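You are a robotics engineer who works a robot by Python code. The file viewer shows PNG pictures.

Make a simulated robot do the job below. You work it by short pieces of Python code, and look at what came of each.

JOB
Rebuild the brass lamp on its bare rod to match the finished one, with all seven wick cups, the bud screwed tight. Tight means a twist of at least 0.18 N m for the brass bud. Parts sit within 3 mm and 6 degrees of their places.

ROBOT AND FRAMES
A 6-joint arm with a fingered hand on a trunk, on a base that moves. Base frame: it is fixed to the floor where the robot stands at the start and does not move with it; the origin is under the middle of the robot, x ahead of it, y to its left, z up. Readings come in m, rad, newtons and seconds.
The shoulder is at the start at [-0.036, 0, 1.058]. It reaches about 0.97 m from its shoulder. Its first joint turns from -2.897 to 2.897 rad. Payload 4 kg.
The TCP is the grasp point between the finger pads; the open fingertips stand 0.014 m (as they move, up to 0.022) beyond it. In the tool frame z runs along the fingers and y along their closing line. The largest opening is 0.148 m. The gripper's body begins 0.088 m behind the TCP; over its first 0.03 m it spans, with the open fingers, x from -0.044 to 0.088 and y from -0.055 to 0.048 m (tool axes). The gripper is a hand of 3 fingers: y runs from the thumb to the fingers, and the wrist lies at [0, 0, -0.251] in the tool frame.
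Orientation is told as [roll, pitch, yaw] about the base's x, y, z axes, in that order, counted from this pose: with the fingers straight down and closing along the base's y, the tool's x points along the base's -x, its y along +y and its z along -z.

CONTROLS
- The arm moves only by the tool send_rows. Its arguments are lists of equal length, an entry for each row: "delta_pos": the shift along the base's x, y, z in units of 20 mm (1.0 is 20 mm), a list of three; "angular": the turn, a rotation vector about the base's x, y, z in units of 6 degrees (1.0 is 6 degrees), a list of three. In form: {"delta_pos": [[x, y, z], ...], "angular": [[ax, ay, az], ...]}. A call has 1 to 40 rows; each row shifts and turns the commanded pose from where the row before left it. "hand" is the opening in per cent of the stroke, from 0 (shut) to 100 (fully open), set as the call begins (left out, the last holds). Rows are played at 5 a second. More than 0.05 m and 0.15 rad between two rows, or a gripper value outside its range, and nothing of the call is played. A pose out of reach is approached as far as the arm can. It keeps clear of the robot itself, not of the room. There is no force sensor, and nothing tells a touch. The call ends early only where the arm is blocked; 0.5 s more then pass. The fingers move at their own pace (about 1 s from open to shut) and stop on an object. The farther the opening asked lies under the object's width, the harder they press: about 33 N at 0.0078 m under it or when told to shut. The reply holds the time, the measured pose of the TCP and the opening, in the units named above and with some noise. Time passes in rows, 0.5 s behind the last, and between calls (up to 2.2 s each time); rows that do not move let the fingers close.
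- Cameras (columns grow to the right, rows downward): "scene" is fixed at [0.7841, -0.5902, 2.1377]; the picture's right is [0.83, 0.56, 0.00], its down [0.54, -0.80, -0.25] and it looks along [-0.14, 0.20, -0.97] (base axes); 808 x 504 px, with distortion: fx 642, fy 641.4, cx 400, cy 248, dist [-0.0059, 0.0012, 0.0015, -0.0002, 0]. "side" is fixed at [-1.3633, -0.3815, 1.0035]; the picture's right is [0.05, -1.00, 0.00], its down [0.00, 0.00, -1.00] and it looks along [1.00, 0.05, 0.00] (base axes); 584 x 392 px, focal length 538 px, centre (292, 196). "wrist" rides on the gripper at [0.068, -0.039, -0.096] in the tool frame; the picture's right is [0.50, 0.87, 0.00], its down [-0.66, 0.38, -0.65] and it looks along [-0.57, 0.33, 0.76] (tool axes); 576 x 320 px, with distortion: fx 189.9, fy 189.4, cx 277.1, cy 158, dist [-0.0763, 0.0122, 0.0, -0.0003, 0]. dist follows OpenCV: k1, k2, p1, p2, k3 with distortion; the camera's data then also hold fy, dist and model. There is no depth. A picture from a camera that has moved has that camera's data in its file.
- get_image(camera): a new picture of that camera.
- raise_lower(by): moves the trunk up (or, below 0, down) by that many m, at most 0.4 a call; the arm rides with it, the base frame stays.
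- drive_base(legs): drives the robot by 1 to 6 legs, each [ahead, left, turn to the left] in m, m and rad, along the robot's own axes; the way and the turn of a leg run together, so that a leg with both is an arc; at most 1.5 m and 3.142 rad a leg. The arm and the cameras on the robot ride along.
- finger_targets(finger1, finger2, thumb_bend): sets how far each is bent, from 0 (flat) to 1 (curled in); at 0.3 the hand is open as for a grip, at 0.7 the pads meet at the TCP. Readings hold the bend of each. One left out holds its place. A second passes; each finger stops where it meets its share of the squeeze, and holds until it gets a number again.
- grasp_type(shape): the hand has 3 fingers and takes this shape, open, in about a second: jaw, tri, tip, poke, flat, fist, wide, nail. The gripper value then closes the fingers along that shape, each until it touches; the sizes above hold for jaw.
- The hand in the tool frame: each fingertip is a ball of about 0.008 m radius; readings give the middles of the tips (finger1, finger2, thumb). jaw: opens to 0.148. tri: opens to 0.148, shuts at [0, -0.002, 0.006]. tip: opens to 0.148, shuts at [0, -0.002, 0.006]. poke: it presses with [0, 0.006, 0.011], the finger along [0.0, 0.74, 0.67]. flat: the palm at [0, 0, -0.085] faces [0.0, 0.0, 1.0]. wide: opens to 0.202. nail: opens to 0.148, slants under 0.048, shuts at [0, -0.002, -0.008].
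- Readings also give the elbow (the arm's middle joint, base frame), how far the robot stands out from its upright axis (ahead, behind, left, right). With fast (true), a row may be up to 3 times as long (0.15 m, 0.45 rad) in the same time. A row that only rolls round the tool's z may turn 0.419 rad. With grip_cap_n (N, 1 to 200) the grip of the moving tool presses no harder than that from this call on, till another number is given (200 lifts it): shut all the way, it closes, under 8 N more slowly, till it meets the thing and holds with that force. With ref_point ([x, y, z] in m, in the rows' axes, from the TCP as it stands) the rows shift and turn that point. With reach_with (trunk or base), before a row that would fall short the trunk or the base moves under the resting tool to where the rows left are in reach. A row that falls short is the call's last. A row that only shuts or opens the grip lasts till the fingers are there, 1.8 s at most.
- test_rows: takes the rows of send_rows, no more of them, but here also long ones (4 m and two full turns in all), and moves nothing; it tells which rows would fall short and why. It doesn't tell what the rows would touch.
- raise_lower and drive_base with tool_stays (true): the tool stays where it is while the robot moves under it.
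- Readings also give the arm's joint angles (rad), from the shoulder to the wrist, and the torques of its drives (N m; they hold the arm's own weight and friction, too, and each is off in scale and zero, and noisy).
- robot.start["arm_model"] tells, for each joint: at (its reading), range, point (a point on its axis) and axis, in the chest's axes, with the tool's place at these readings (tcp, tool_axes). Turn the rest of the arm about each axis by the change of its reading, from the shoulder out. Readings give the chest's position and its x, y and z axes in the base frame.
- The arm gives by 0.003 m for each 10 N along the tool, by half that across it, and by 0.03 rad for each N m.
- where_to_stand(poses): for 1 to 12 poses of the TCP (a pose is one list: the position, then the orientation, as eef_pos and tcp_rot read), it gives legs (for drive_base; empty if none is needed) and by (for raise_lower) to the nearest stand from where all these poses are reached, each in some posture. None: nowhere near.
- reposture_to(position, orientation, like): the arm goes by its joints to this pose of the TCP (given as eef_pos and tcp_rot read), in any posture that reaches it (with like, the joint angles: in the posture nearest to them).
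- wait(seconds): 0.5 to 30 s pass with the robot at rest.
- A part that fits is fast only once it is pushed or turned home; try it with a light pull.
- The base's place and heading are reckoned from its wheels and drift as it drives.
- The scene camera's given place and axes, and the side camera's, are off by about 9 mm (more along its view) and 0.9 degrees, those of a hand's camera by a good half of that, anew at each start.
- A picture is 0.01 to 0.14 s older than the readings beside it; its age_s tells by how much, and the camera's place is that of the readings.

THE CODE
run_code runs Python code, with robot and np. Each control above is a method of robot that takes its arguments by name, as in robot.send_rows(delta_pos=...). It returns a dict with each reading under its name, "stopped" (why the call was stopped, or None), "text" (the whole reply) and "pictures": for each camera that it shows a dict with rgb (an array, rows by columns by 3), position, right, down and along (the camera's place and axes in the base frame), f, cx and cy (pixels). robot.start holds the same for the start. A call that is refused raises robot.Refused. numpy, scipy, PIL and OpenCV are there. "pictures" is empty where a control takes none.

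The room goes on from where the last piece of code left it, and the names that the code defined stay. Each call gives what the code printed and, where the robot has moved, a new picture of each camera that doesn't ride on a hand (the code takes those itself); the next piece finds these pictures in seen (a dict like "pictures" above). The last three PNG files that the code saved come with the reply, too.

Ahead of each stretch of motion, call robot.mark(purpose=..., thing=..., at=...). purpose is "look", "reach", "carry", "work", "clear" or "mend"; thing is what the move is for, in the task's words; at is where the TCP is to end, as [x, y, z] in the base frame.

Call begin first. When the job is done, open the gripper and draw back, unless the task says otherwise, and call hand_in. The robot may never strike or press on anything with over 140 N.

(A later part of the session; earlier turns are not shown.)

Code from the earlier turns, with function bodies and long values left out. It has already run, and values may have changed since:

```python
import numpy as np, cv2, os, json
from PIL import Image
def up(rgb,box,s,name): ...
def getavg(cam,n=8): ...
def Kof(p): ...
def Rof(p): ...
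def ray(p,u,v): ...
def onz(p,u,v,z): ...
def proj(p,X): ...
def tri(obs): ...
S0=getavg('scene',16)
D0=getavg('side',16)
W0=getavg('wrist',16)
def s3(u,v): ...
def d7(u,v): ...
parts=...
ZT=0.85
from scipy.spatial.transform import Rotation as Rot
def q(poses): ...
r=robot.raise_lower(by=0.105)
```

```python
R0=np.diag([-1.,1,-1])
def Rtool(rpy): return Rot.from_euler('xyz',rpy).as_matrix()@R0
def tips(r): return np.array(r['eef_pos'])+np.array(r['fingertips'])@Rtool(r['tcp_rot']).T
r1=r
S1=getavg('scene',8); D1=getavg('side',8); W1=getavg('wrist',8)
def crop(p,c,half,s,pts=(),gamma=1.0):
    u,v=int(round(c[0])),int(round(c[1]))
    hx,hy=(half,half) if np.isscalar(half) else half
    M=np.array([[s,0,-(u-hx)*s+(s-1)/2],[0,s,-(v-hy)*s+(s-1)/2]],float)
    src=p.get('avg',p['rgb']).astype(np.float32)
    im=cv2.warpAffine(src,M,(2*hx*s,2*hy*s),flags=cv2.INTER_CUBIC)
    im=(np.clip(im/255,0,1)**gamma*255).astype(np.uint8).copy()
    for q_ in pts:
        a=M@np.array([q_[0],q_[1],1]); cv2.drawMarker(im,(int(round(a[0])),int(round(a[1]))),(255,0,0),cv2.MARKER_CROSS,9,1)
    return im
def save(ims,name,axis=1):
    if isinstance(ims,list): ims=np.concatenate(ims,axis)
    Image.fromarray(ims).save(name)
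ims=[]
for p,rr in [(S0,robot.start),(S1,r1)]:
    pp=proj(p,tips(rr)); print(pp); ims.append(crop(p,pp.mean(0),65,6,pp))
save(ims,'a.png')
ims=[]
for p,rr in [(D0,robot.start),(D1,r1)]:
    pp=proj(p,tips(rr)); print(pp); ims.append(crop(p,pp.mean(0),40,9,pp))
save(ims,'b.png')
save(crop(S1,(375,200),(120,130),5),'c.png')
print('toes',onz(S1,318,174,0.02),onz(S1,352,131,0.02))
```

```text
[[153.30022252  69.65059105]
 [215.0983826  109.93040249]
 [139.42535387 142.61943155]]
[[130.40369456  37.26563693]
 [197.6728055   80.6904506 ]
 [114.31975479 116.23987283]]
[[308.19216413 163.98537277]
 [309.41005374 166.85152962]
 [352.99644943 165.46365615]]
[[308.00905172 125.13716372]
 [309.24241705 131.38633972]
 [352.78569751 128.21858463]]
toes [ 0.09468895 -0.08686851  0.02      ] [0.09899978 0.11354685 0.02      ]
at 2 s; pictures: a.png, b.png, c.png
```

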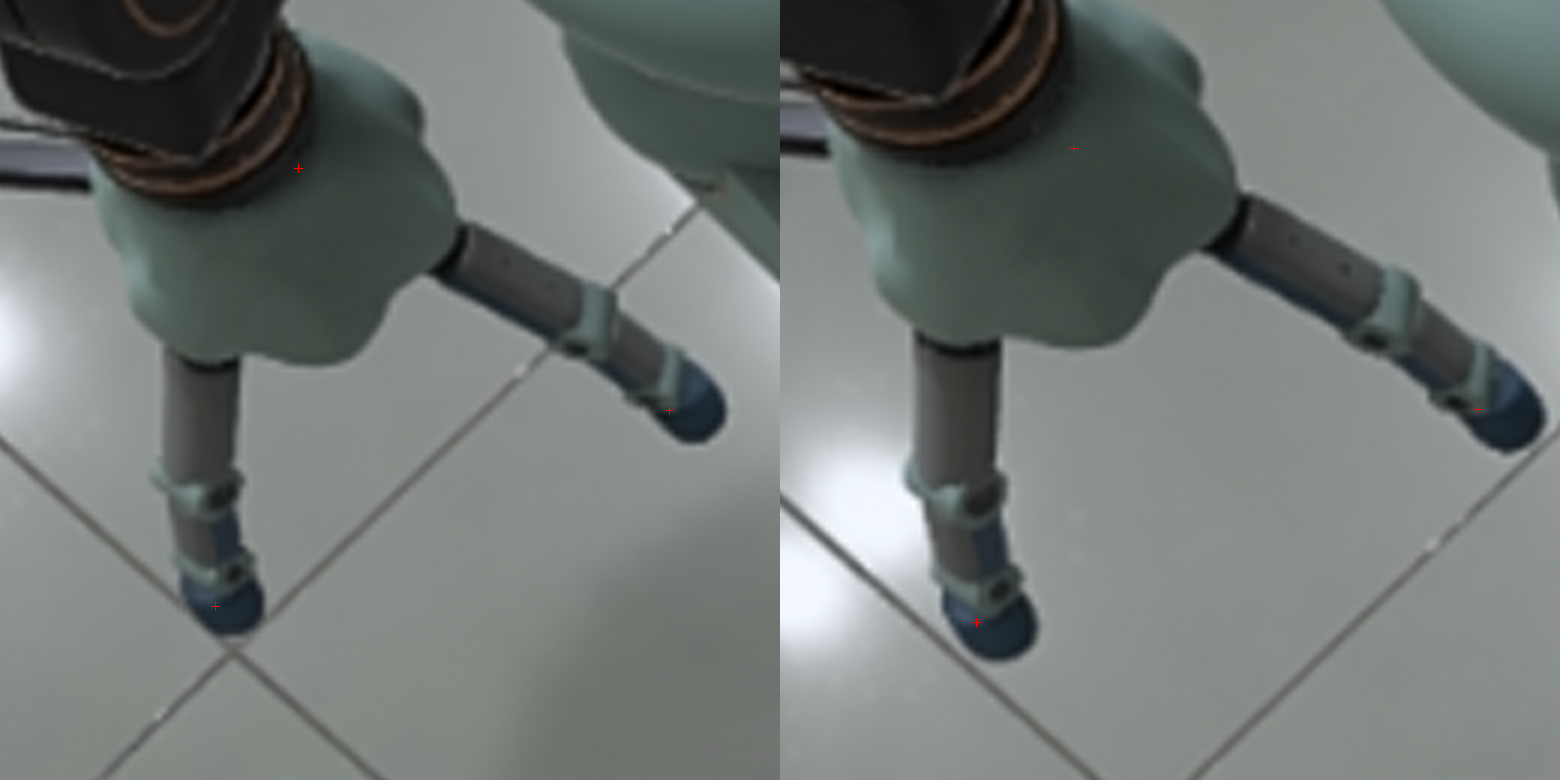

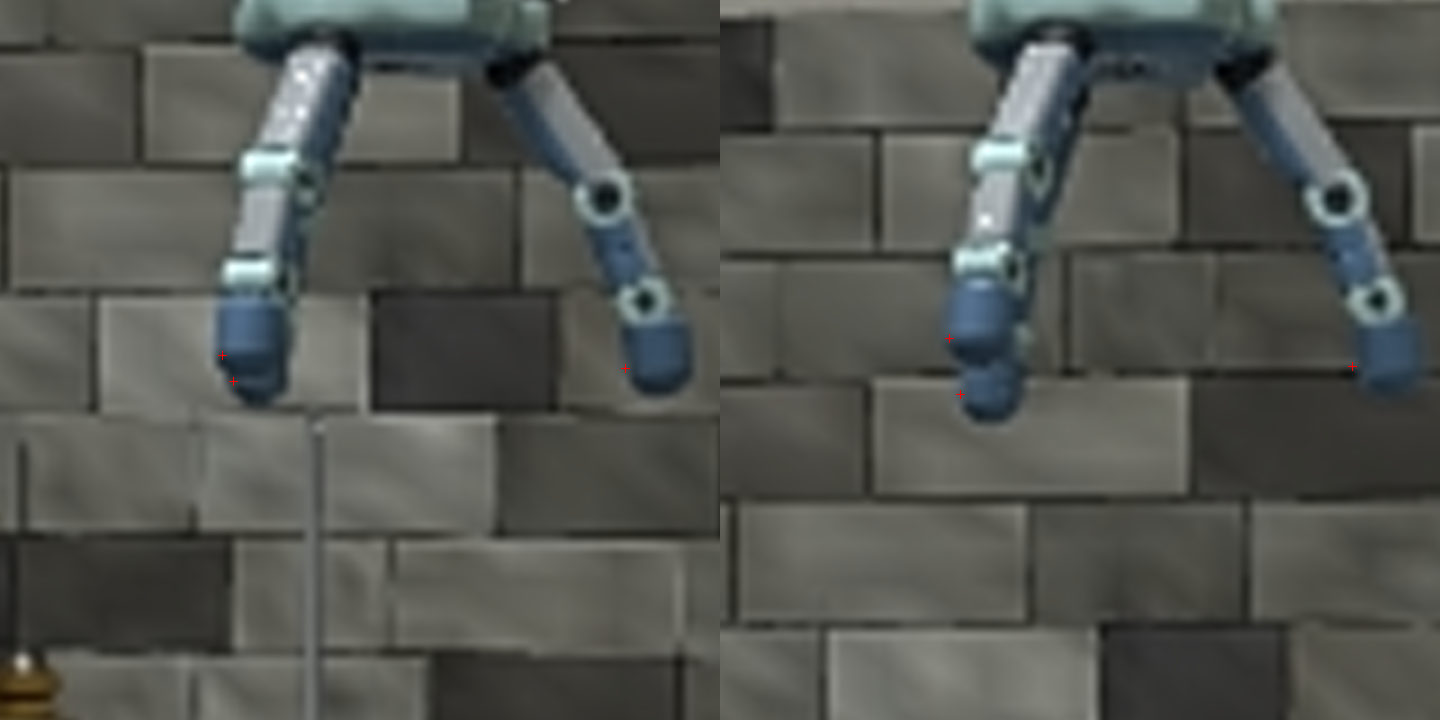

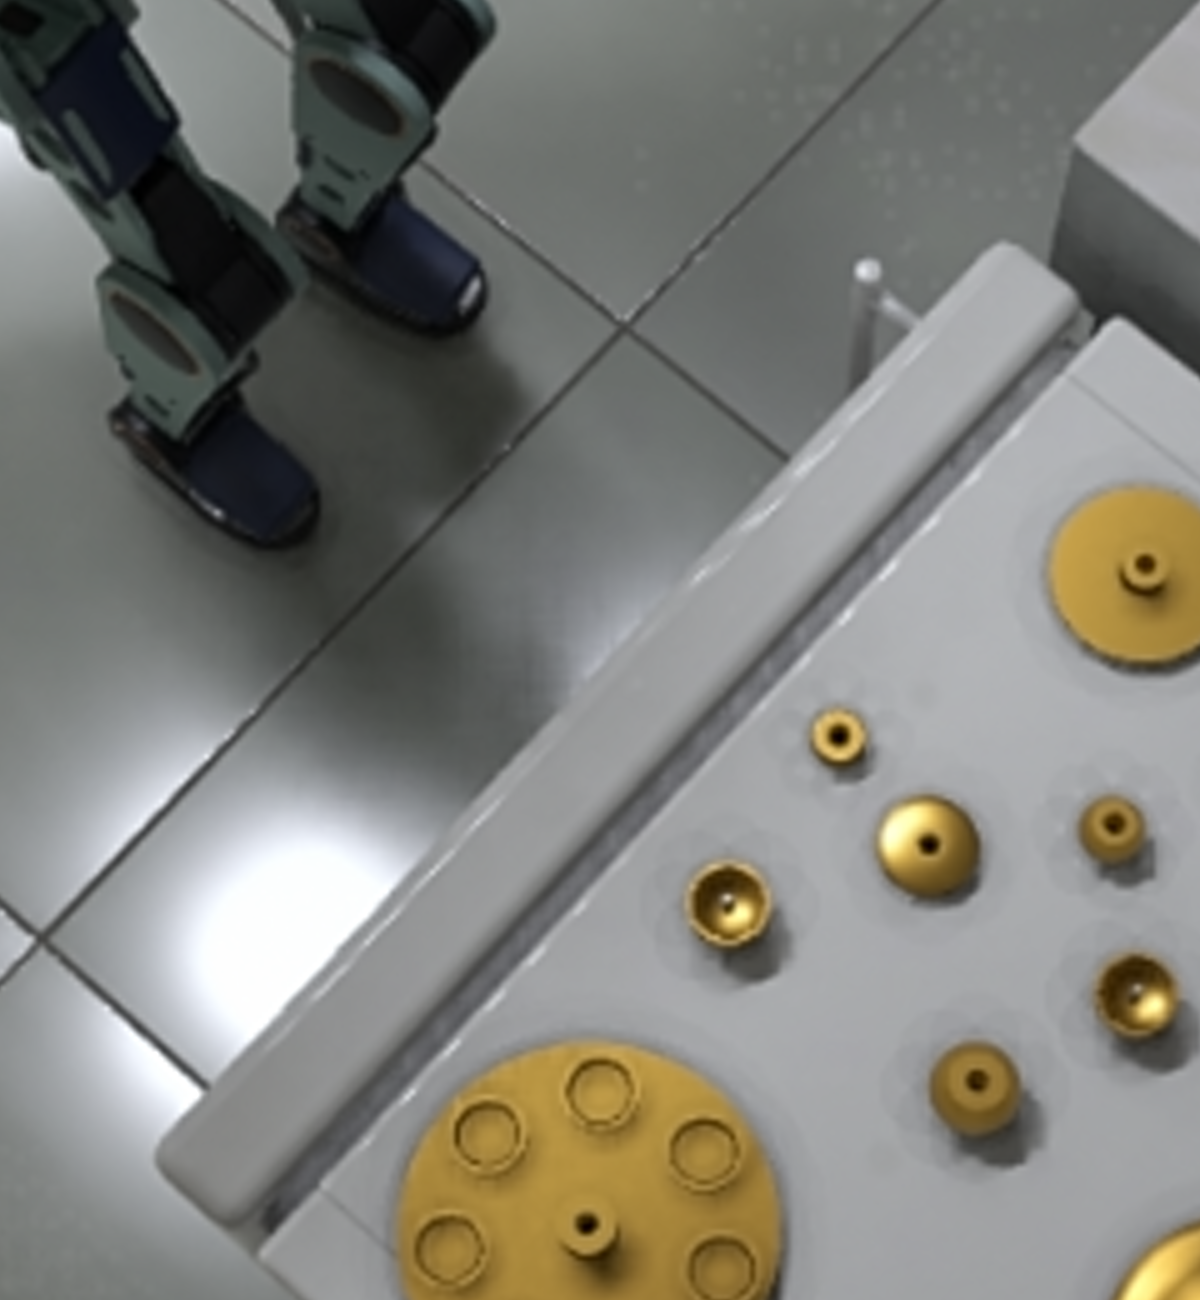

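```python
for u,v in [(286,302),(370,211),(453,119)]: print('door',onz(S1,u-3.5,v,0.84))
a=onz(S1,286-3.5,302,0.84);b=onz(S1,453-3.5,119,0.84); print('yaw',np.arctan2(-(b-a)[0],(b-a)[1]))
robot.mark(purpose='reach',thing='lamp parts on the fridge',at=[0.62,-0.135,1.205])
r=robot.drive_base(legs=[[0.0,-0.349,1.451]])
print(r['text'])
r2=r
S2=getavg('scene',8); D2=getavg('side',8); W2=getavg('wrist',8)
pp=proj(S2,tips(r2)); save(crop(S2,pp.mean(0),100,5,pp),'a.png')
save(crop(W2,(288,160),(288,160),2),'b.png')
```

```text
door [ 0.46515317 -0.5474528   0.84      ]
door [ 0.49557994 -0.29156572  0.84      ]
door [ 0.52509123 -0.01511347  0.84      ]
yaw -0.1121215078056024
t: 5.6
eef_pos: [0.6168, -0.1496, 1.207]
tcp_rot: [-0.001, 0.0, 1.406]
width: 0.1482
shape: jaw
bend: [0.3, 0.3, 0.3]
fingertips: [[0.0709, 0.0412, 0.006], [-0.0715, 0.0412, 0.0055], [-0.0003, -0.0824, 0.0061]]
joint angles: [1.229, 0.089, 0.0, 1.794, 0.072, 1.236, -2.822]
joint torques: [1.49, -12.4, 1.04, -7.33, 0.15, 0.0, 0.13]
elbow: [0.2823, -0.2026, 1.5335]
trunk travel left (down, up): [-0.315, 0.002]
robot x, y, heading: [0.2096, -0.2346, 1.402]
stands out: [0.26, 0.26, 0.364, 0.48]
chest position: [0.2028, -0.2726, 1.1696]
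chest axes: [[0.164, 0.9838, -0.0716], [-0.9864, 0.1645, 0.0008], [0.0126, 0.0705, 0.9974]]
cut short: leg 1
at 6 s; pictures: scene, side, a.png, b.png
```

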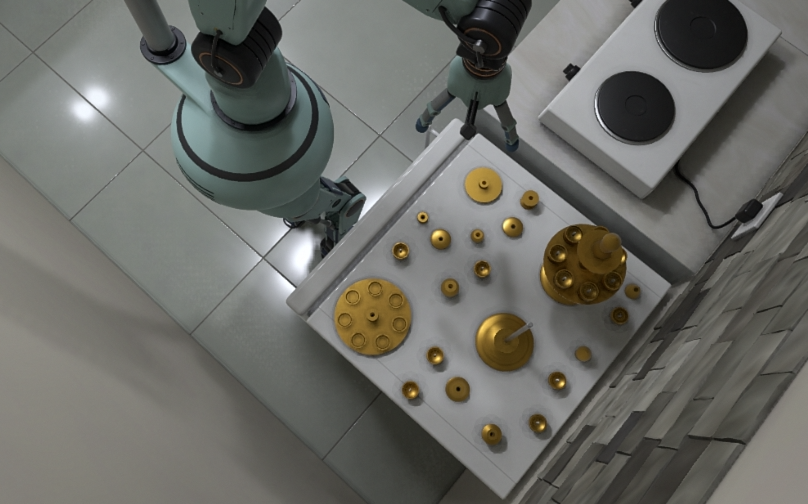

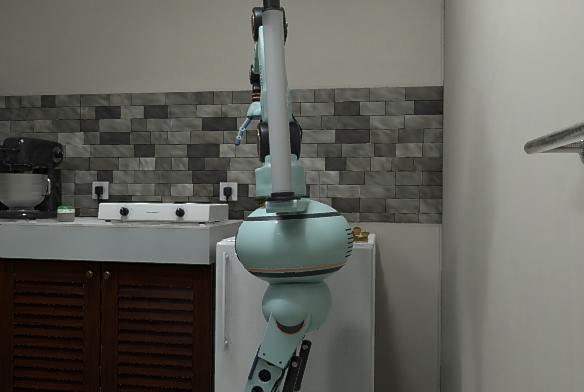

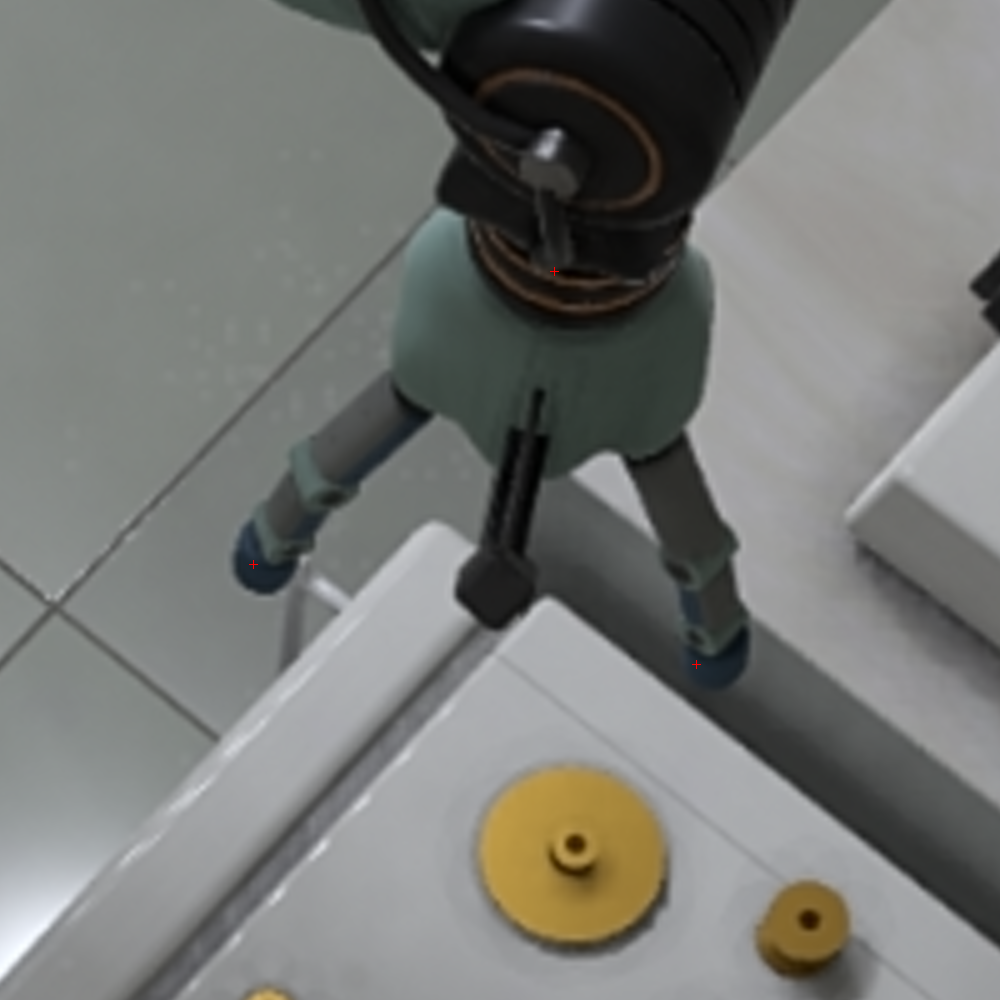

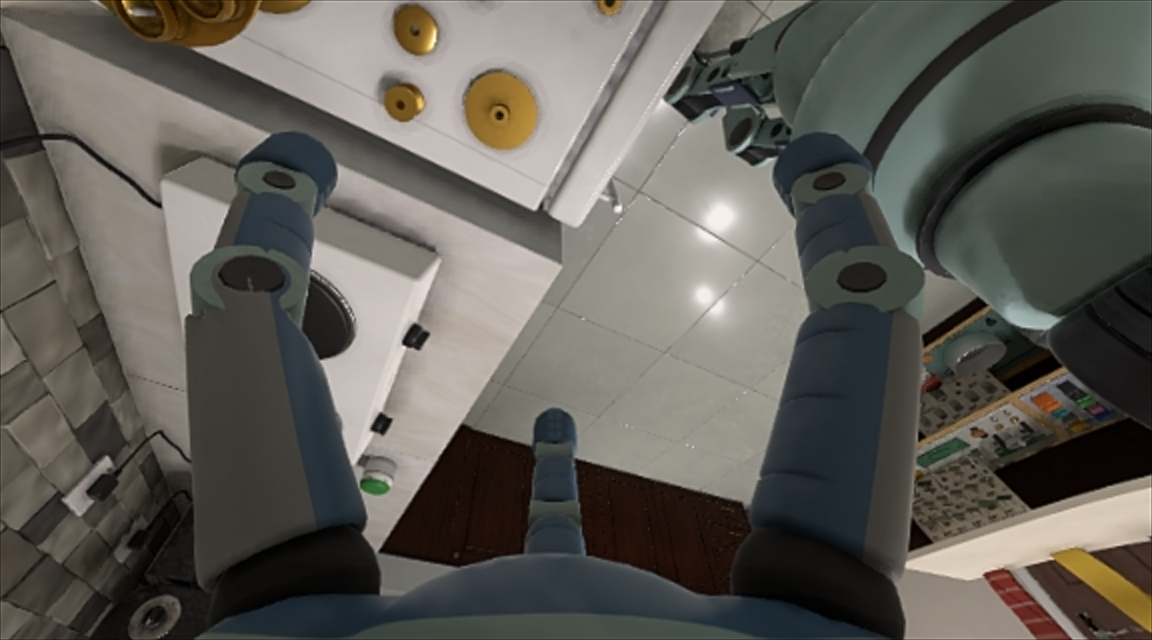

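```python
print(r2['stopped'], {k:v for k,v in r2.items() if k not in ('pictures','text') and k not in r1})
d=np.abs(S2['avg']-S1['avg']).max(2)
save(np.clip(d*4,0,255).astype(np.uint8),'a.png')
save(crop(S2,(290,170),(130,130),4),'b.png')
save(crop(D2,(292,290),(110,100),5),'c.png')
```

```text
None {'cut short': 'leg 1'}
at 6 s; pictures: a.png, b.png, c.png
```

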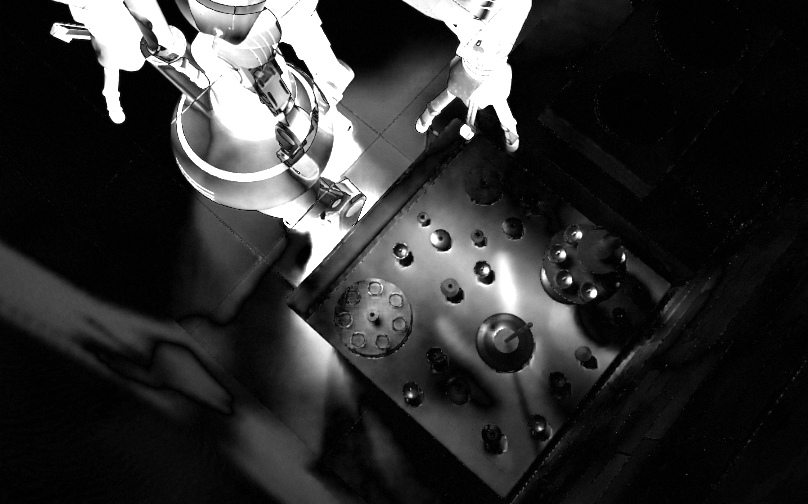

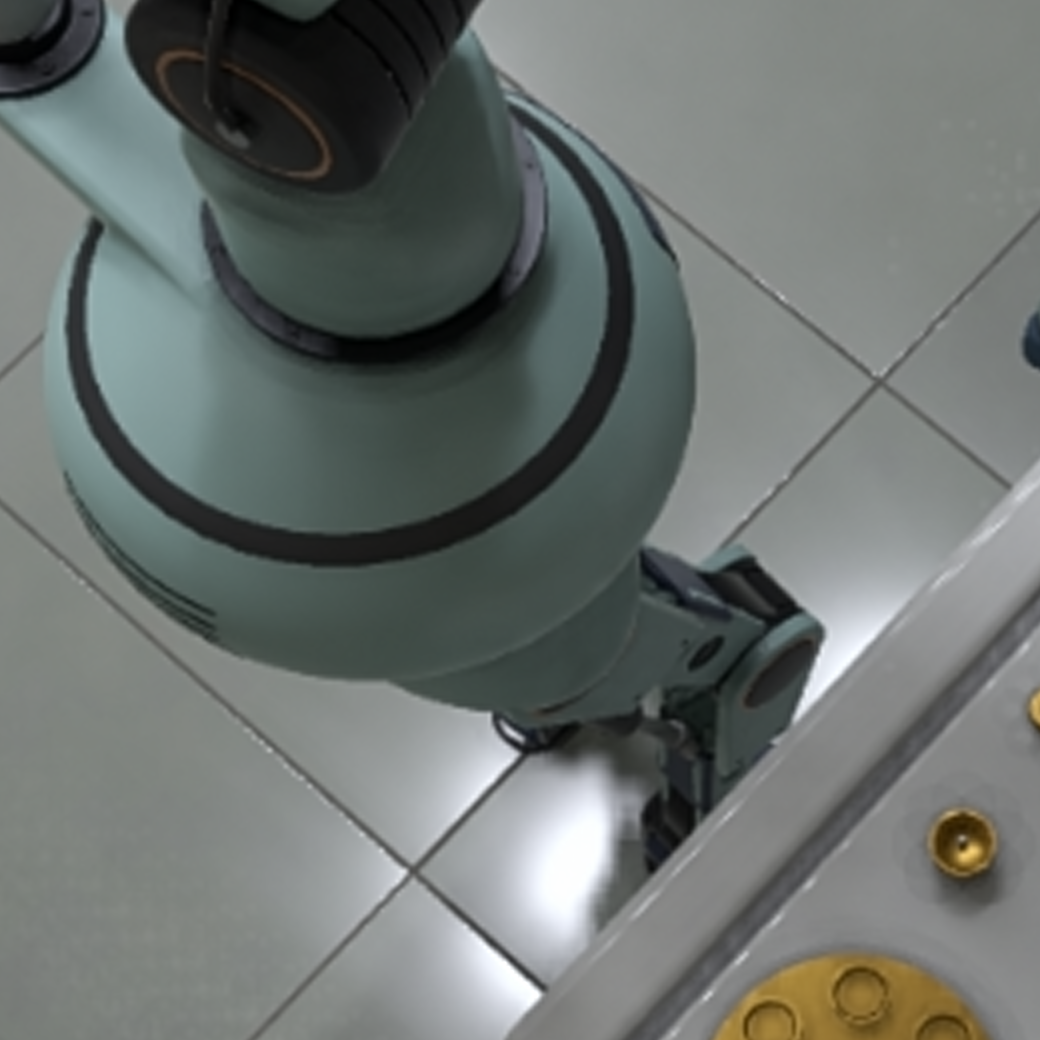

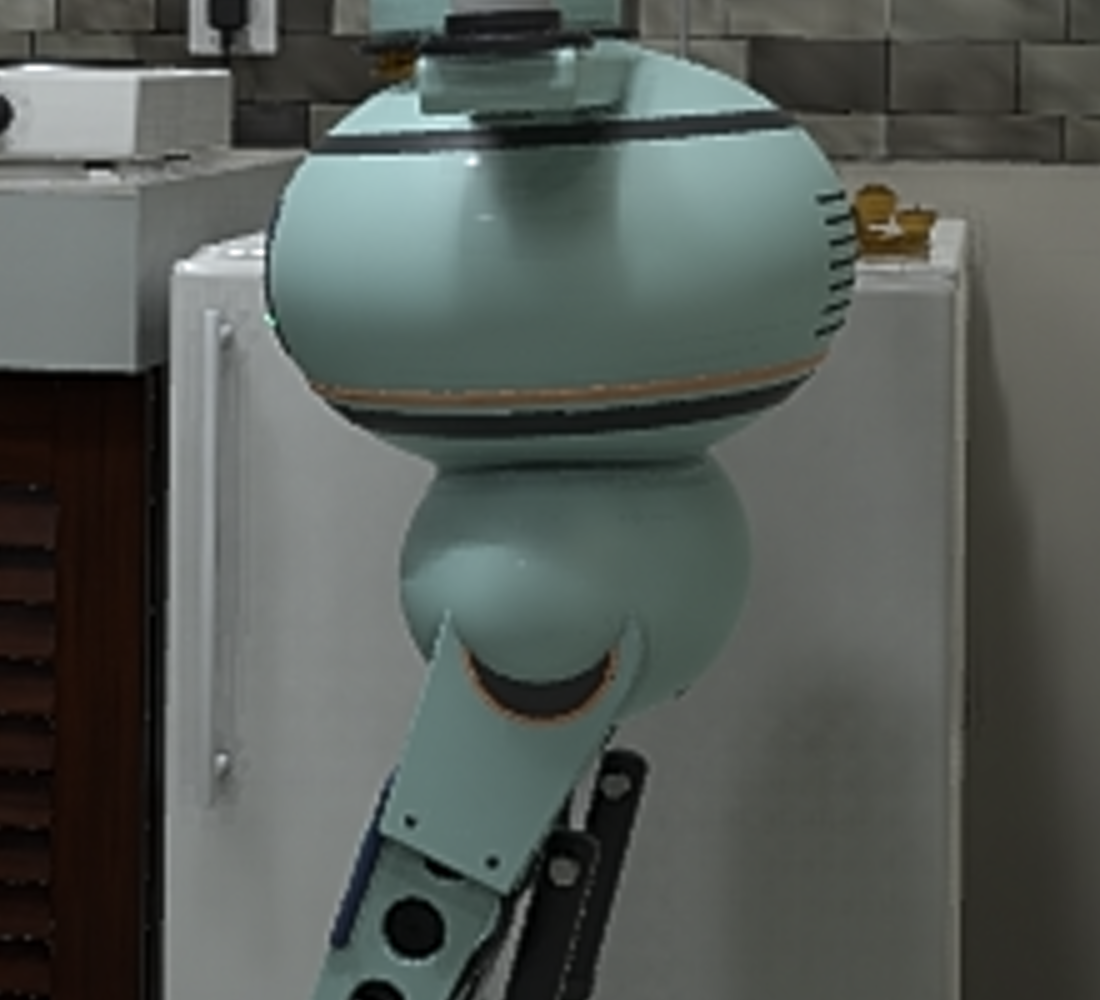

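```python
YAW=-0.114
U=np.array([np.cos(YAW),np.sin(YAW),0]);V=np.array([-np.sin(YAW),np.cos(YAW),0])
def uv(p): return np.round([np.dot(p,U),np.dot(p,V),p[2]],4)
def h2(u,v): return ((u+.5)/2-.5,(v+.5)/2-.5)
for u,v in [(578,227),(650,112),(722,3)]: print('door wrist',uv(onz(W2,*h2(u,v),0.84)))
print('handle',uv(onz(W2,*h2(617,208),0.8)))
for u,v in [(286,302),(370,211),(453,119)]: print('door scene',uv(onz(S1,u-3.3,v+.7,0.84)))
print('robot',uv(np.array([0.2096,-0.2346,0])))
S2c=dict(S2); S2c['cx']=400+3.3; S2c['cy']=248-.7
for nm,a,b in [('sdisc',(552,158),(499,115)),('spool',(692,203),(400,103)),('lensA',(639,289),(414,32))]:
    print(nm,tri([(S2c,*s3(*a)),(W2,*h2(*b))]))
save(crop(W2,(250,55),(130,60),6),'a.png')
```

```text
door wrist [0.5306 0.0529 0.84  ]
door wrist [ 0.5288 -0.1091  0.84  ]
door wrist [ 0.5247 -0.2256  0.84  ]
handle [0.4844 0.0191 0.8   ]
door scene [ 0.5257 -0.4918  0.84  ]
door scene [ 0.5269 -0.2342  0.84  ]
door scene [0.5248 0.0437 0.84  ]
robot [ 0.2349 -0.2092  0.    ]
sdisc (array([ 0.66634762, -0.11803993,  0.88308731]), [array([ 0.76, -0.2 ]), array([ 0.67, -0.46])])
spool (array([ 0.76232843, -0.09683817,  0.89166138]), [array([-0.16,  0.18]), array([-0.11,  0.19])])
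lensA (array([ 0.76485507, -0.15815405,  0.86355915]), [array([ 0.48, -0.18]), array([ 0.41, -0.41])])
at 6 s; pictures: a.png
```

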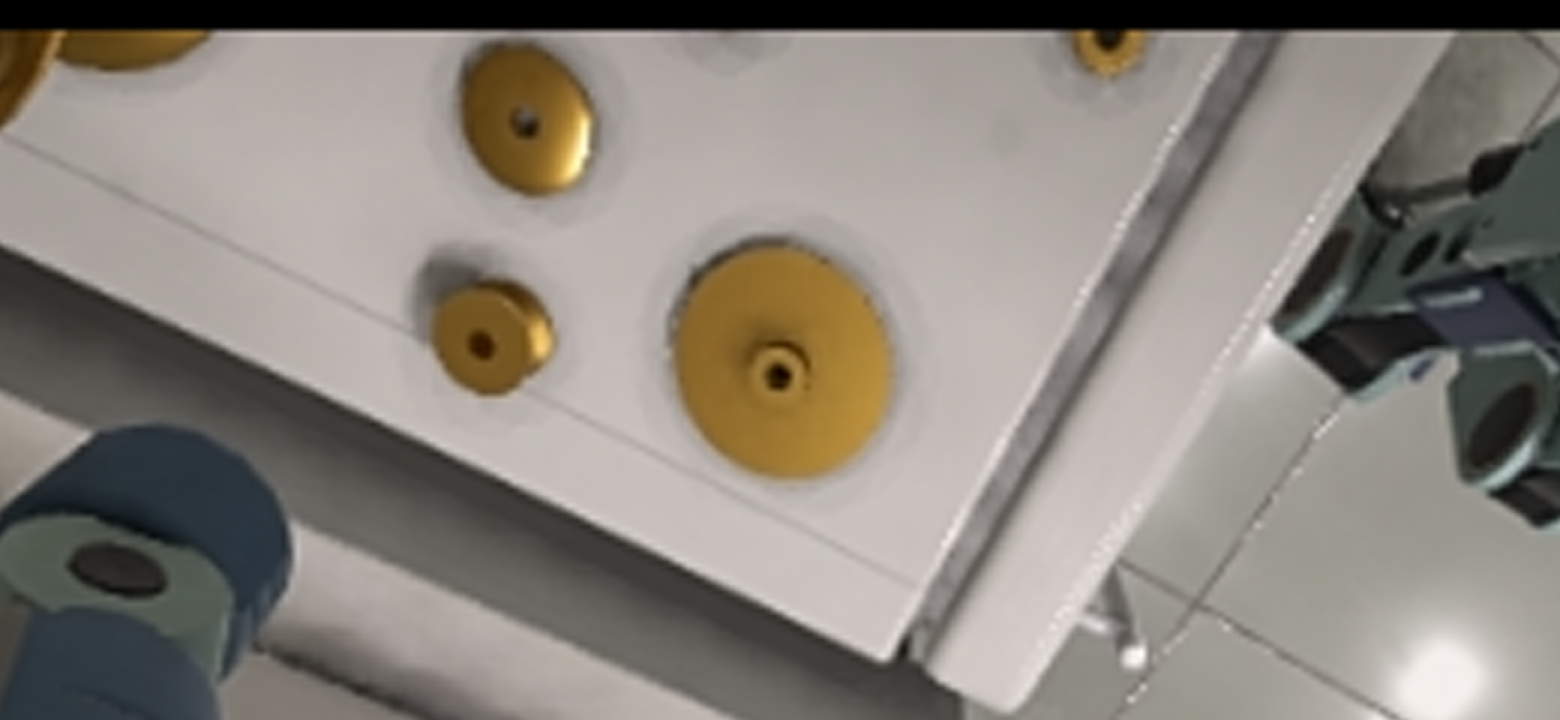

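```python
robot.mark(purpose='reach',thing='lamp parts on the fridge',at=[0.637,-0.152,1.205])
r=robot.drive_base(legs=[[0.001,-0.020,0.0]])
print(r['text'])
r3=r
S3=getavg('scene',8); W3=getavg('wrist',8)
```

```text
t: 6.8
eef_pos: [0.636, -0.1525, 1.205]
tcp_rot: [-0.001, 0.0, 1.406]
width: 0.1482
shape: jaw
bend: [0.3, 0.3, 0.3]
fingertips: [[0.0709, 0.0412, 0.006], [-0.0715, 0.0412, 0.0055], [-0.0003, -0.0824, 0.0061]]
joint angles: [1.229, 0.089, 0.0, 1.794, 0.072, 1.236, -2.824]
joint torques: [1.24, -12.22, 0.45, -7.3, 0.01, 0.0, 0.22]
elbow: [0.2985, -0.2068, 1.5323]
trunk travel left (down, up): [-0.315, 0.002]
robot x, y, heading: [0.2289, -0.2344, 1.405]
stands out: [0.26, 0.26, 0.364, 0.48]
chest position: [0.221, -0.2748, 1.1697]
chest axes: [[0.1646, 0.9838, -0.0716], [-0.9863, 0.165, 0.0007], [0.0125, 0.0705, 0.9974]]
at 7 s; pictures: scene, side
```

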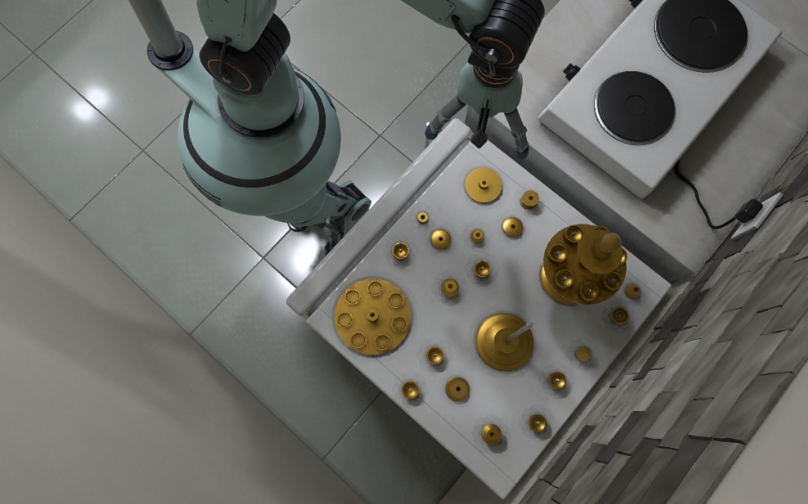

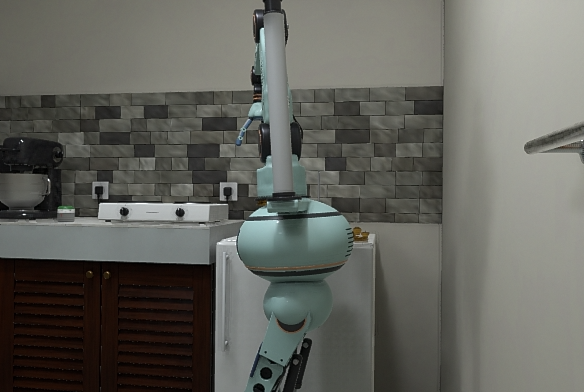

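```python
from scipy.spatial.transform import Slerp
from scipy.optimize import least_squares
AM=robot.start['arm_model']; JI=[0,1,3,4,5,6]
AT=np.array(AM['at']); AP=np.array(AM['point']); AX=np.array(AM['axis']); RG=np.array(AM['range'])
TA=np.array(AM['tool_axes']).T
u_,s_,vt_=np.linalg.svd(TA); TA=u_@vt_
def setchest(r):
    global CP,CR
    CP=np.array(r['chest position']); M=np.array(r['chest axes']).T; u_,s_,vt_=np.linalg.svd(M); CR=u_@vt_
setchest(r3)
def fk(qj,full=False):
    R=np.eye(3);t=np.zeros(3);pts=[];axs=[]
    for i in JI:
        pts.append(CP+CR@(R@AP[i]+t)); a=AX[i]/np.linalg.norm(AX[i]); axs.append(CR@R@a)
        Ri=Rot.from_rotvec(a*(qj[i]-AT[i])).as_matrix(); ti=AP[i]-Ri@AP[i]
        t=R@ti+t; R=R@Ri
    p=CP+CR@(R@np.array(AM['tcp'])+t); Rt=CR@R@TA
    return (p,Rt,np.array(pts),np.array(axs)) if full else (p,Rt)
def ik(p,R,q0,it=60):
    qj=np.array(q0,float)
    for k in range(it):
        pp,RR,pts,axs=fk(qj,True)
        e=np.r_[p-pp,0.25*Rot.from_matrix(R@RR.T).as_rotvec()]
        if np.linalg.norm(e)<2e-5: break
        J=np.array([np.r_[np.cross(a,pp-o),0.25*a] for a,o in zip(axs,pts)]).T
        dq=J.T@np.linalg.solve(J@J.T+1e-5*np.eye(6),e)
        dq*=min(1,0.3/max(1e-9,np.abs(dq).max()))
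        qj[JI]+=dq; qj[3]=max(qj[3],0.23)
    return qj,np.linalg.norm(e)
p_,R_=fk(r3['joint angles']); print(p_,r3['eef_pos'],Rot.from_matrix(R_@R0).as_euler('xyz'))
def ori(yaw,tilt=0,az=0):
    "hand turned by yaw about its axis, then fingers leaned by tilt toward azimuth az (degrees)"
    a=np.radians(az); ax=np.array([np.sin(a),-np.cos(a),0])
    return Rot.from_rotvec(ax*np.radians(tilt)).as_matrix()@Rot.from_euler('z',np.radians(yaw)).as_matrix()@R0
last=r3
CMD=[np.array(r3['eef_pos']),Rtool(r3['tcp_rot'])]
CAMP=np.array([0.068,-0.039,-0.096])
def seg(p0,Ra,p1,Rb,step=0.03,astep=0.12,n=None):
    rv=Rot.from_matrix(Rb@Ra.T).as_rotvec()
    if n is None: n=int(max(1,np.ceil(np.linalg.norm(p1-p0)/step-1e-6),np.ceil(np.linalg.norm(rv)/astep-1e-6)))
    return [(p0+(p1-p0)*k/n,Rot.from_rotvec(rv*k/n).as_matrix()@Ra) for k in range(1,n+1)]
def torows(poses):
    dp=[];an=[];p,R=CMD
    for p1,R1 in poses:
        dp.append(((p1-p)/0.02).tolist()); an.append((Rot.from_matrix(R1@R.T).as_rotvec()/np.radians(6)).tolist()); p,R=p1,R1
    return dp,an
def sim(poses,show=True,q0=None):
    qj=np.array(last['joint angles'] if q0 is None else q0); out=[]
    for p,R in poses:
        qj,e=ik(p,R,qj); out.append(qj)
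        if show: print(np.round(p,3),np.round(qj[JI],2),round(e,4),'' if np.all((qj[JI]>RG[JI,0])&(qj[JI]<RG[JI,1])) else 'LIMIT')
    return out
MODEL=np.array([0.912,-0.186]); ROD=np.array([0.876,-0.370])
RL=ori(40-30,45,40); pL=np.array([0.797,-0.283,0.975])
print('cam',pL+RL@CAMP,'tips',pL+np.array(r3['fingertips'])@RL.T)
path=seg(*CMD,pL,RL); _=sim(path)
```

```text
[ 0.63460974 -0.15229666  1.20560626] [0.636, -0.1525, 1.205] [ 1.28949981e-03 -2.75126082e-04  1.40621996e+00]
cam [ 0.70239277 -0.36209116  0.98745234] tips [[ 0.73242741 -0.24432889  0.94190655]
 [ 0.84472353 -0.24304626  1.02946194]
 [ 0.82409399 -0.35361576  0.94173756]]
[ 0.649 -0.163  1.186] [ 1.29  0.12  1.83  0.14  1.15 -2.82] 0.0 
[ 0.663 -0.174  1.167] [ 1.36  0.15  1.86  0.22  1.08 -2.83] 0.0 
[ 0.676 -0.185  1.148] [ 1.41  0.18  1.88  0.31  1.   -2.85] 0.0 
[ 0.69  -0.196  1.128] [ 1.47  0.22  1.91  0.41  0.93 -2.88] 0.0 
[ 0.703 -0.207  1.109] [ 1.52  0.26  1.93  0.52  0.87 -2.92] 0.0 
[ 0.716 -0.218  1.09 ] [ 1.56  0.31  1.95  0.64  0.81 -2.97] 0.0 
[ 0.73  -0.229  1.071] [ 1.6   0.36  1.97  0.77  0.77 -3.03] 0.0 LIMIT
[ 0.743 -0.24   1.052] [ 1.64  0.42  1.98  0.92  0.73 -3.11] 0.0 LIMIT
[ 0.757 -0.25   1.032] [ 1.67  0.48  1.98  1.08  0.7  -3.2 ] 0.0 LIMIT
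[ 0.77  -0.261  1.013] [ 1.7   0.55  1.99  1.25  0.69 -3.29] 0.0 LIMIT
[ 0.784 -0.272  0.994] [ 1.72  0.61  1.98  1.41  0.7  -3.37] 0.0 LIMIT
[ 0.797 -0.283  0.975] [ 1.74  0.68  1.97  1.57  0.71 -3.45] 0.0 LIMIT
at 7 s; pictures: none, as the robot has not moved
```

```python
RL=ori(-20-30,45,-20); pL=np.array([0.775,-0.136,0.975])
print('cam',pL+RL@CAMP,'tips',pL+np.array(r3['fingertips'])@RL.T)
path=seg(*CMD,pL,RL,astep=0.14); _=sim(path)
dp,an=torows(path); print(robot.test_rows(delta_pos=dp,angular=an)['text'])
for u,v in [(540,120),(647,196),(543,128)]: print('stove',onz(S2c,u,v,0.97))
for u,v in [(469,100),(690,272)]: print('counter',onz(S2c,u,v,0.9))
```

```text
cam [ 0.65920143 -0.09361332  0.98745234] tips [[ 0.77620387 -0.06074294  0.94190655]
 [ 0.83346272 -0.15735292  1.02946194]
 [ 0.72739195 -0.19477196  0.94173756]]
[ 0.644 -0.152  1.191] [ 1.25  0.09  1.84  0.11  1.14 -2.73] 0.0 
[ 0.652 -0.151  1.178] [ 1.26  0.09  1.88  0.14  1.05 -2.64] 0.0 
[ 0.661 -0.15   1.164] [ 1.27  0.09  1.93  0.18  0.95 -2.55] 0.0 
[ 0.669 -0.149  1.151] [ 1.27  0.09  1.98  0.21  0.85 -2.46] 0.0 
[ 0.677 -0.148  1.137] [ 1.27  0.1   2.02  0.24  0.74 -2.36] 0.0 
[ 0.685 -0.147  1.124] [ 1.27  0.11  2.07  0.26  0.63 -2.26] 0.0 
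[ 0.693 -0.146  1.11 ] [ 1.26  0.12  2.11  0.28  0.52 -2.15] 0.0 
[ 0.701 -0.145  1.097] [ 1.25  0.14  2.15  0.29  0.4  -2.02] 0.0 
[ 0.71  -0.144  1.083] [ 1.23  0.17  2.18  0.26  0.29 -1.86] 0.0 
[ 0.718 -0.143  1.07 ] [ 1.2   0.2   2.21  0.15  0.17 -1.61] 0.0 
[ 0.726 -0.142  1.056] [ 1.17  0.24  2.23 -0.37  0.08 -0.94] 0.0 
[ 0.734 -0.141  1.043] [ 1.14  0.28  2.23 -1.66  0.09  0.5 ] 0.0 
[ 0.742 -0.14   1.029] [ 1.11  0.33  2.23 -2.02  0.18  1.01] 0.0 
[ 0.75  -0.139  1.016] [ 1.08  0.39  2.22 -2.08  0.27  1.23] 0.0 
[ 0.759 -0.138  1.002] [ 1.04  0.45  2.2  -2.06  0.36  1.37] 0.0 
[ 0.767 -0.137  0.989] [ 1.01  0.51  2.17 -2.    0.43  1.48] 0.0 
[ 0.775 -0.136  0.975] [ 0.99  0.57  2.12 -1.93  0.5   1.57] 0.0 
would fall short: row 12, 13, 14, 15, 16 (row 12: the arm can't take that pose from this posture; short by 0.013 m and 0.105 rad; another posture of the arm reaches the last pose; with reach_with the robot looks for a place from which the rows are in reach)
fingertips at the last pose, as now bent (base frame): [[0.776, -0.059, 0.943], [0.833, -0.156, 1.03], [0.727, -0.193, 0.943]]
stove [0.69564183 0.02116695 0.97      ]
stove [9.47460955e-01 9.00626218e-04 9.70000000e-01]
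stove [0.70942215 0.0097801  0.97      ]
counter [0.54237579 0.01278759 0.9       ]
counter [ 1.10389267 -0.05485316  0.9       ]
at 7 s; pictures: scene, side
```

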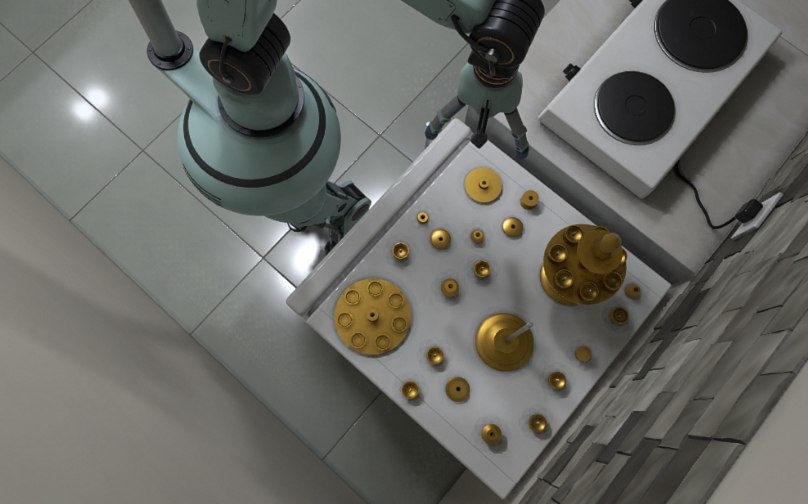

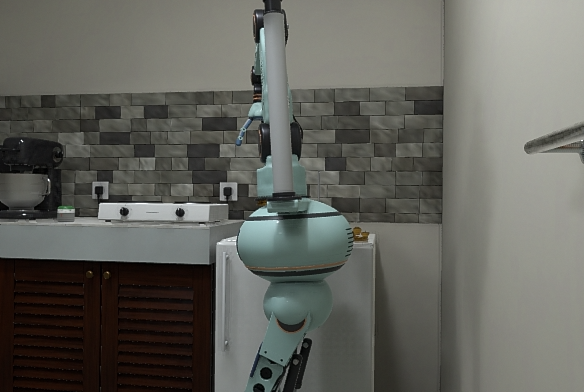

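```python
FD=[np.array([0.866,0.5,0]),np.array([-0.866,0.5,0]),np.array([0,-1.,0])]
ZH=np.array([0,0,1.])
LL=np.array([0.0507,0.0344,0.0208])
def fing2d(b):
    k=(b-0.3)/0.4
    ang=np.radians(np.array([35.7,21.2,12.2])+k*np.array([-33.,-48.,-55.]))
    pts=np.cumsum(np.r_[[[0.036,-0.0876]],np.c_[LL*np.sin(ang),LL*np.cos(ang)]],0); return pts
print(fing2d(0.3),fing2d(0.5),fing2d(0.7))
def bend_for(rt):
    bs=np.linspace(0,0.8,161); return np.interp(-rt,[-fing2d(b)[-1,0] for b in bs],bs)
def hand_spheres(rt=0.082,tipsonly=False):
    S=[]; f=fing2d(bend_for(rt))
    for d in FD:
        for i in range(3):
            for t in (0,0.5): 
                a=f[i]*(1-t)+f[i+1]*t; S.append(np.r_[a[0]*d+a[1]*ZH,0.0105])
        S.append(np.r_[f[3][0]*d+f[3][1]*ZH,0.009])
    for z in (-0.102,-0.122):
        for a in np.arange(0,360,30): S.append([0.034*np.cos(np.radians(a)),0.034*np.sin(np.radians(a)),z,0.015])
        for a in np.arange(0,360,90): S.append([0.015*np.cos(np.radians(a)),0.015*np.sin(np.radians(a)),z,0.015])
    for z in (-0.14,-0.165,-0.19,-0.215): S.append([0,0,z,0.035])
    S.append([0,0,-0.251,0.052])
    cd=np.array([0.866,-0.5,0])
    S.append(np.r_[0.06*cd-0.11*ZH,0.012]); S.append(np.r_[0.084*cd-0.104*ZH,0.017])
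    return np.array(S)
def dcyl(X,c,r,z0,z1):
    a=np.hypot(X[:,0]-c[0],X[:,1]-c[1])-r; b=np.maximum(z0-X[:,2],X[:,2]-z1)
    return np.hypot(np.maximum(a,0),np.maximum(b,0))+np.minimum(np.maximum(a,b),0)
OBS={'mstem':(MODEL,0.022,0.85,1.165),'mtray':(MODEL,0.078,0.96,1.008),'mdisc':(MODEL,0.038,1.06,1.08),'mbase':(MODEL,0.058,0.85,0.88),
     'rod':(ROD,0.004,0.85,1.12),'rbase':(ROD,0.058,0.85,0.88)}
def clear(p,R,HS,skip=(),extra={}):
    X=p+HS[:,:3]@R.T; out={}
    for k,o in {**OBS,**extra}.items():
        if k not in skip: out[k]=(dcyl(X,*o)-HS[:,3]).min()
    uu=X@U; vv=X@V
    out['wall']=(1.115-uu-HS[:,3]).min()
    out['counter']=(np.hypot(np.maximum(0.065-vv,0),np.maximum(X[:,2]-0.905,0))-HS[:,3]).min()
    out['stove']=(np.hypot(np.maximum(0.085-vv,0),np.maximum(X[:,2]-0.99,0))-HS[:,3]).min()
    if 'table' not in skip: out['table']=(X[:,2]-ZT-HS[:,3]).min()
    return out
mask=np.zeros((640,1152),np.uint8)
for poly in [[(300,130),(335,160),(335,195),(312,220),(310,320),(330,380),(365,520),(380,570),(380,600),(200,640),(205,590),(185,320),(190,265),(220,240),(240,160)],
 [(815,132),(865,150),(875,200),(895,245),(925,270),(920,330),(908,590),(905,640),(735,600),(735,560),(752,510),(790,340),(805,300),(795,220),(772,170)],
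 [(550,408),(575,420),(585,555),(528,555),(533,420)],[(200,640),(380,600),(470,563),(550,552),(640,565),(735,600),(905,640)]]:
    cv2.fillPoly(mask,[np.array(poly)],1)
MASK=mask[::2,::2]
WR=Rtool(robot.start['tcp_rot']).T@Rof(W0).T   # camera axes in tool frame (columns)
CAMP=Rtool(robot.start['tcp_rot']).T@(W0['position']-np.array(robot.start['eef_pos'])); print(WR,CAMP)
def vcam(p,R):
    c=dict(f=189.9,fy=189.4,cx=277.1,cy=158.,dist=W0['dist']); M=R@WR
    c.update(position=p+R@CAMP,right=M[:,0],down=M[:,1],along=M[:,2]); return c
def visible(c,X):
    px=proj(c,X); dz=(X-c['position'])@c['along']; n=np.linalg.norm(X-c['position'],axis=1)
    ok=(dz/n>0.4)&(px[:,0]>2)&(px[:,0]<573)&(px[:,1]>2)&(px[:,1]<317)
    i=np.clip(px.astype(int),0,[575,319]); return ok&(MASK[i[:,1],i[:,0]]==0),px
HS=hand_spheres()
rng=np.random.default_rng(0); res=[]
zs=np.linspace(0.875,1.12,14)
for k in range(40000):
    tilt=rng.uniform(30,90);az=rng.uniform(-90,110);yaw=rng.uniform(-180,80)
    R=ori(yaw,tilt,az); ca=np.radians(rng.uniform(150,260)); cd=rng.uniform(0.15,0.27)
    cp=np.r_[MODEL+cd*np.array([np.cos(ca),np.sin(ca)]),rng.uniform(0.965,1.0)]; p=cp-R@CAMP
    side=np.array([-np.sin(ca),np.cos(ca),0])
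    X=np.array([np.r_[MODEL,z]+s*side for z in zs for s in(-0.02,0.02)])
    ok,px=visible(vcam(p,R),X)
    if not ok.all(): continue
    c=clear(p,R,HS); c['table']-=0.03
    if min(c.values())<0.03: continue
    res.append((cd,tilt,az,yaw,p,R))
print(len(res)); res.sort(key=lambda a:a[0]); n=0
for cd,tilt,az,yaw,p,R in res[:150]:
    path=seg(*CMD,p,R,astep=0.14); qs=np.array(sim(path,False))
    if qs[:,5].min()>0.35 and np.all((qs[:,JI]>RG[JI,0]+.05)&(qs[:,JI]<RG[JI,1]-.05)):
        print(round(cd,3),round(tilt),round(az),round(yaw),np.round(p,3),len(path),np.round(qs[-1,JI],2)); n+=1
        if n>20: break
```

```text
[[ 0.036      -0.0876    ]
 [ 0.06558554 -0.04642737]
 [ 0.07802542 -0.01435543]
 [ 0.08242098  0.00597482]] [[ 0.036      -0.0876    ]
 [ 0.05267354 -0.03972012]
 [ 0.05099311 -0.00536119]
 [ 0.04550455  0.01470161]] [[ 0.036      -0.0876    ]
 [ 0.0383883  -0.03695628]
 [ 0.02287811 -0.00625133]
 [ 0.00874573  0.00901025]]
[[ 5.00965750e-01 -6.54221173e-01 -5.66472917e-01]
 [ 8.65499467e-01  3.79154411e-01  3.27366637e-01]
 [ 6.00000000e-04 -6.54300000e-01  7.56200000e-01]] [ 0.06616127 -0.03876618 -0.0972    ]
code14:56: RuntimeWarning: invalid value encountered in cast
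  i=np.clip(px.astype(int),0,[575,319]); return ok&(MASK[i[:,1],i[:,0]]==0),px
126
0.233 75 44 -40 [ 0.819 -0.254  1.01 ] 17 [ 1.79  0.86  1.97  1.9   1.25 -2.91]
0.244 81 49 -53 [ 0.813 -0.264  1.001] 19 [ 1.84  0.96  1.88  1.81  1.39 -2.61]
0.252 79 42 -45 [ 0.806 -0.277  1.01 ] 18 [ 1.85  0.89  1.99  1.92  1.35 -2.91]
0.255 84 47 -64 [ 0.791 -0.243  1.   ] 20 [ 1.81  0.96  1.98  1.89  1.45 -2.54]
0.26 71 51 -40 [ 0.789 -0.244  1.002] 17 [ 1.81  0.84  1.98  1.75  1.23 -2.77]
0.262 80 49 -42 [ 0.781 -0.235  1.004] 18 [ 1.8   0.9   2.03  1.86  1.39 -2.9 ]
0.269 74 46 -43 [ 0.774 -0.236  1.008] 17 [ 1.8   0.81  2.1   1.88  1.27 -2.9 ]
at 7 s; pictures: none, as the robot has not moved
```

```python
for W,rr in [(W0,robot.start),(W1,r1),(W2,r2),(W3,r3)]:
    Rt=Rtool(rr['tcp_rot']); print(Rt.T@(W['position']-np.array(rr['eef_pos'])),Rot.from_matrix((Rt.T@Rof(W).T)@WR.T).as_rotvec())
PP={k:onz(S2c,*s3(u,v),ZT+h+0.005) for k,(u,v,h) in parts.items()}
RL=ori(-45,75,45); pL=np.array([0.818,-0.255,1.006])
path=seg(*CMD,pL,RL,astep=0.14); qs=sim(path,False)
names=list(PP); X=np.array([PP[k] for k in names])
for (p,R),qj in zip(path,qs):
    c=clear(p,R,HS); k=min(c,key=c.get); cam=vcam(p,R); ok,px=visible(cam,X)
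    print(np.round(cam['position'],2),np.round(qj[JI],2),k,round(c[k],3),[n for n,o in zip(names,ok) if o])
dp,an=torows(path); print(robot.test_rows(delta_pos=dp,angular=an)['text'])
```

```text
[ 0.06616127 -0.03876618 -0.0972    ] [-2.90872484e-17  9.43908458e-18  6.77586264e-17]
[ 0.06856923 -0.03826878 -0.09633733] [0.00013487 0.00026774 0.00076068]
[ 0.06606996 -0.04108885 -0.09455896] [-0.00125776  0.00133306  0.00267179]
[ 0.06511611 -0.04012163 -0.09695993] [-0.00141801 -0.00098095  0.00257966]
[ 0.67 -0.24  1.28] [ 1.3   0.13  1.78  0.16  1.22 -2.82] mstem 0.157 ['sdisc', 'spool', 'lensA']
[ 0.67 -0.25  1.27] [ 1.36  0.17  1.78  0.26  1.21 -2.82] mstem 0.149 ['sdisc', 'spool', 'lensA', 'cone']
[ 0.67 -0.27  1.25] [ 1.42  0.21  1.78  0.35  1.21 -2.82] mstem 0.143 ['sdisc', 'spool', 'lensA', 'cone']
[ 0.68 -0.28  1.23] [ 1.47  0.25  1.78  0.44  1.2  -2.82] mdisc 0.135 ['sdisc', 'spool', 'cone']
[ 0.68 -0.29  1.21] [ 1.52  0.3   1.78  0.54  1.2  -2.82] mdisc 0.126 ['sdisc', 'spool', 'cup7', 'cone']
[ 0.68 -0.3   1.19] [ 1.57  0.34  1.79  0.63  1.19 -2.82] mdisc 0.12 ['spool', 'cup7', 'cone']
[ 0.68 -0.31  1.17] [ 1.61  0.39  1.79  0.72  1.19 -2.82] mtray 0.108 ['spool', 'cup7', 'cone']
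[ 0.68 -0.31  1.15] [ 1.65  0.43  1.8   0.82  1.18 -2.82] mtray 0.097 ['spool', 'cup7', 'cone']
[ 0.68 -0.31  1.13] [ 1.69  0.47  1.81  0.91  1.18 -2.82] mtray 0.087 ['spool', 'cup7']
[ 0.68 -0.32  1.11] [ 1.72  0.52  1.83  1.01  1.18 -2.82] mtray 0.079 ['spool', 'cup7']
[ 0.68 -0.32  1.09] [ 1.74  0.56  1.84  1.11  1.18 -2.82] mtray 0.073 ['bud', 'cup7']
[ 0.68 -0.31  1.07] [ 1.77  0.61  1.86  1.21  1.18 -2.82] mdisc 0.064 ['bud']
[ 0.68 -0.31  1.06] [ 1.78  0.65  1.87  1.32  1.18 -2.82] mdisc 0.05 ['bud', 'cone']
[ 0.68 -0.31  1.04] [ 1.8   0.7   1.89  1.42  1.19 -2.82] mdisc 0.04 ['cup6', 'bud', 'cup7', 'cone']
[ 0.68 -0.3   1.03] [ 1.8   0.74  1.91  1.53  1.2  -2.82] mdisc 0.038 ['cup6', 'cup7', 'cone']
[ 0.69 -0.3   1.02] [ 1.81  0.79  1.92  1.64  1.22 -2.81] mdisc 0.043 ['cup5', 'cup6', 'cup7', 'cone']
[ 0.69 -0.29  1.  ] [ 1.8   0.83  1.94  1.76  1.24 -2.8 ] mtray 0.047 ['cup5', 'cup7', 'cone', 'base']
[ 0.7  -0.28  0.99] [ 1.8   0.87  1.95  1.88  1.26 -2.79] mtray 0.041 ['vase', 'bud', 'cup7', 'cone', 'base']
every row is in reach
fingertips at the last pose, as now bent (base frame): [[0.779, -0.192, 1.044], [0.879, -0.293, 1.044], [0.806, -0.265, 0.925]]
at 7 s; pictures: scene, side
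```

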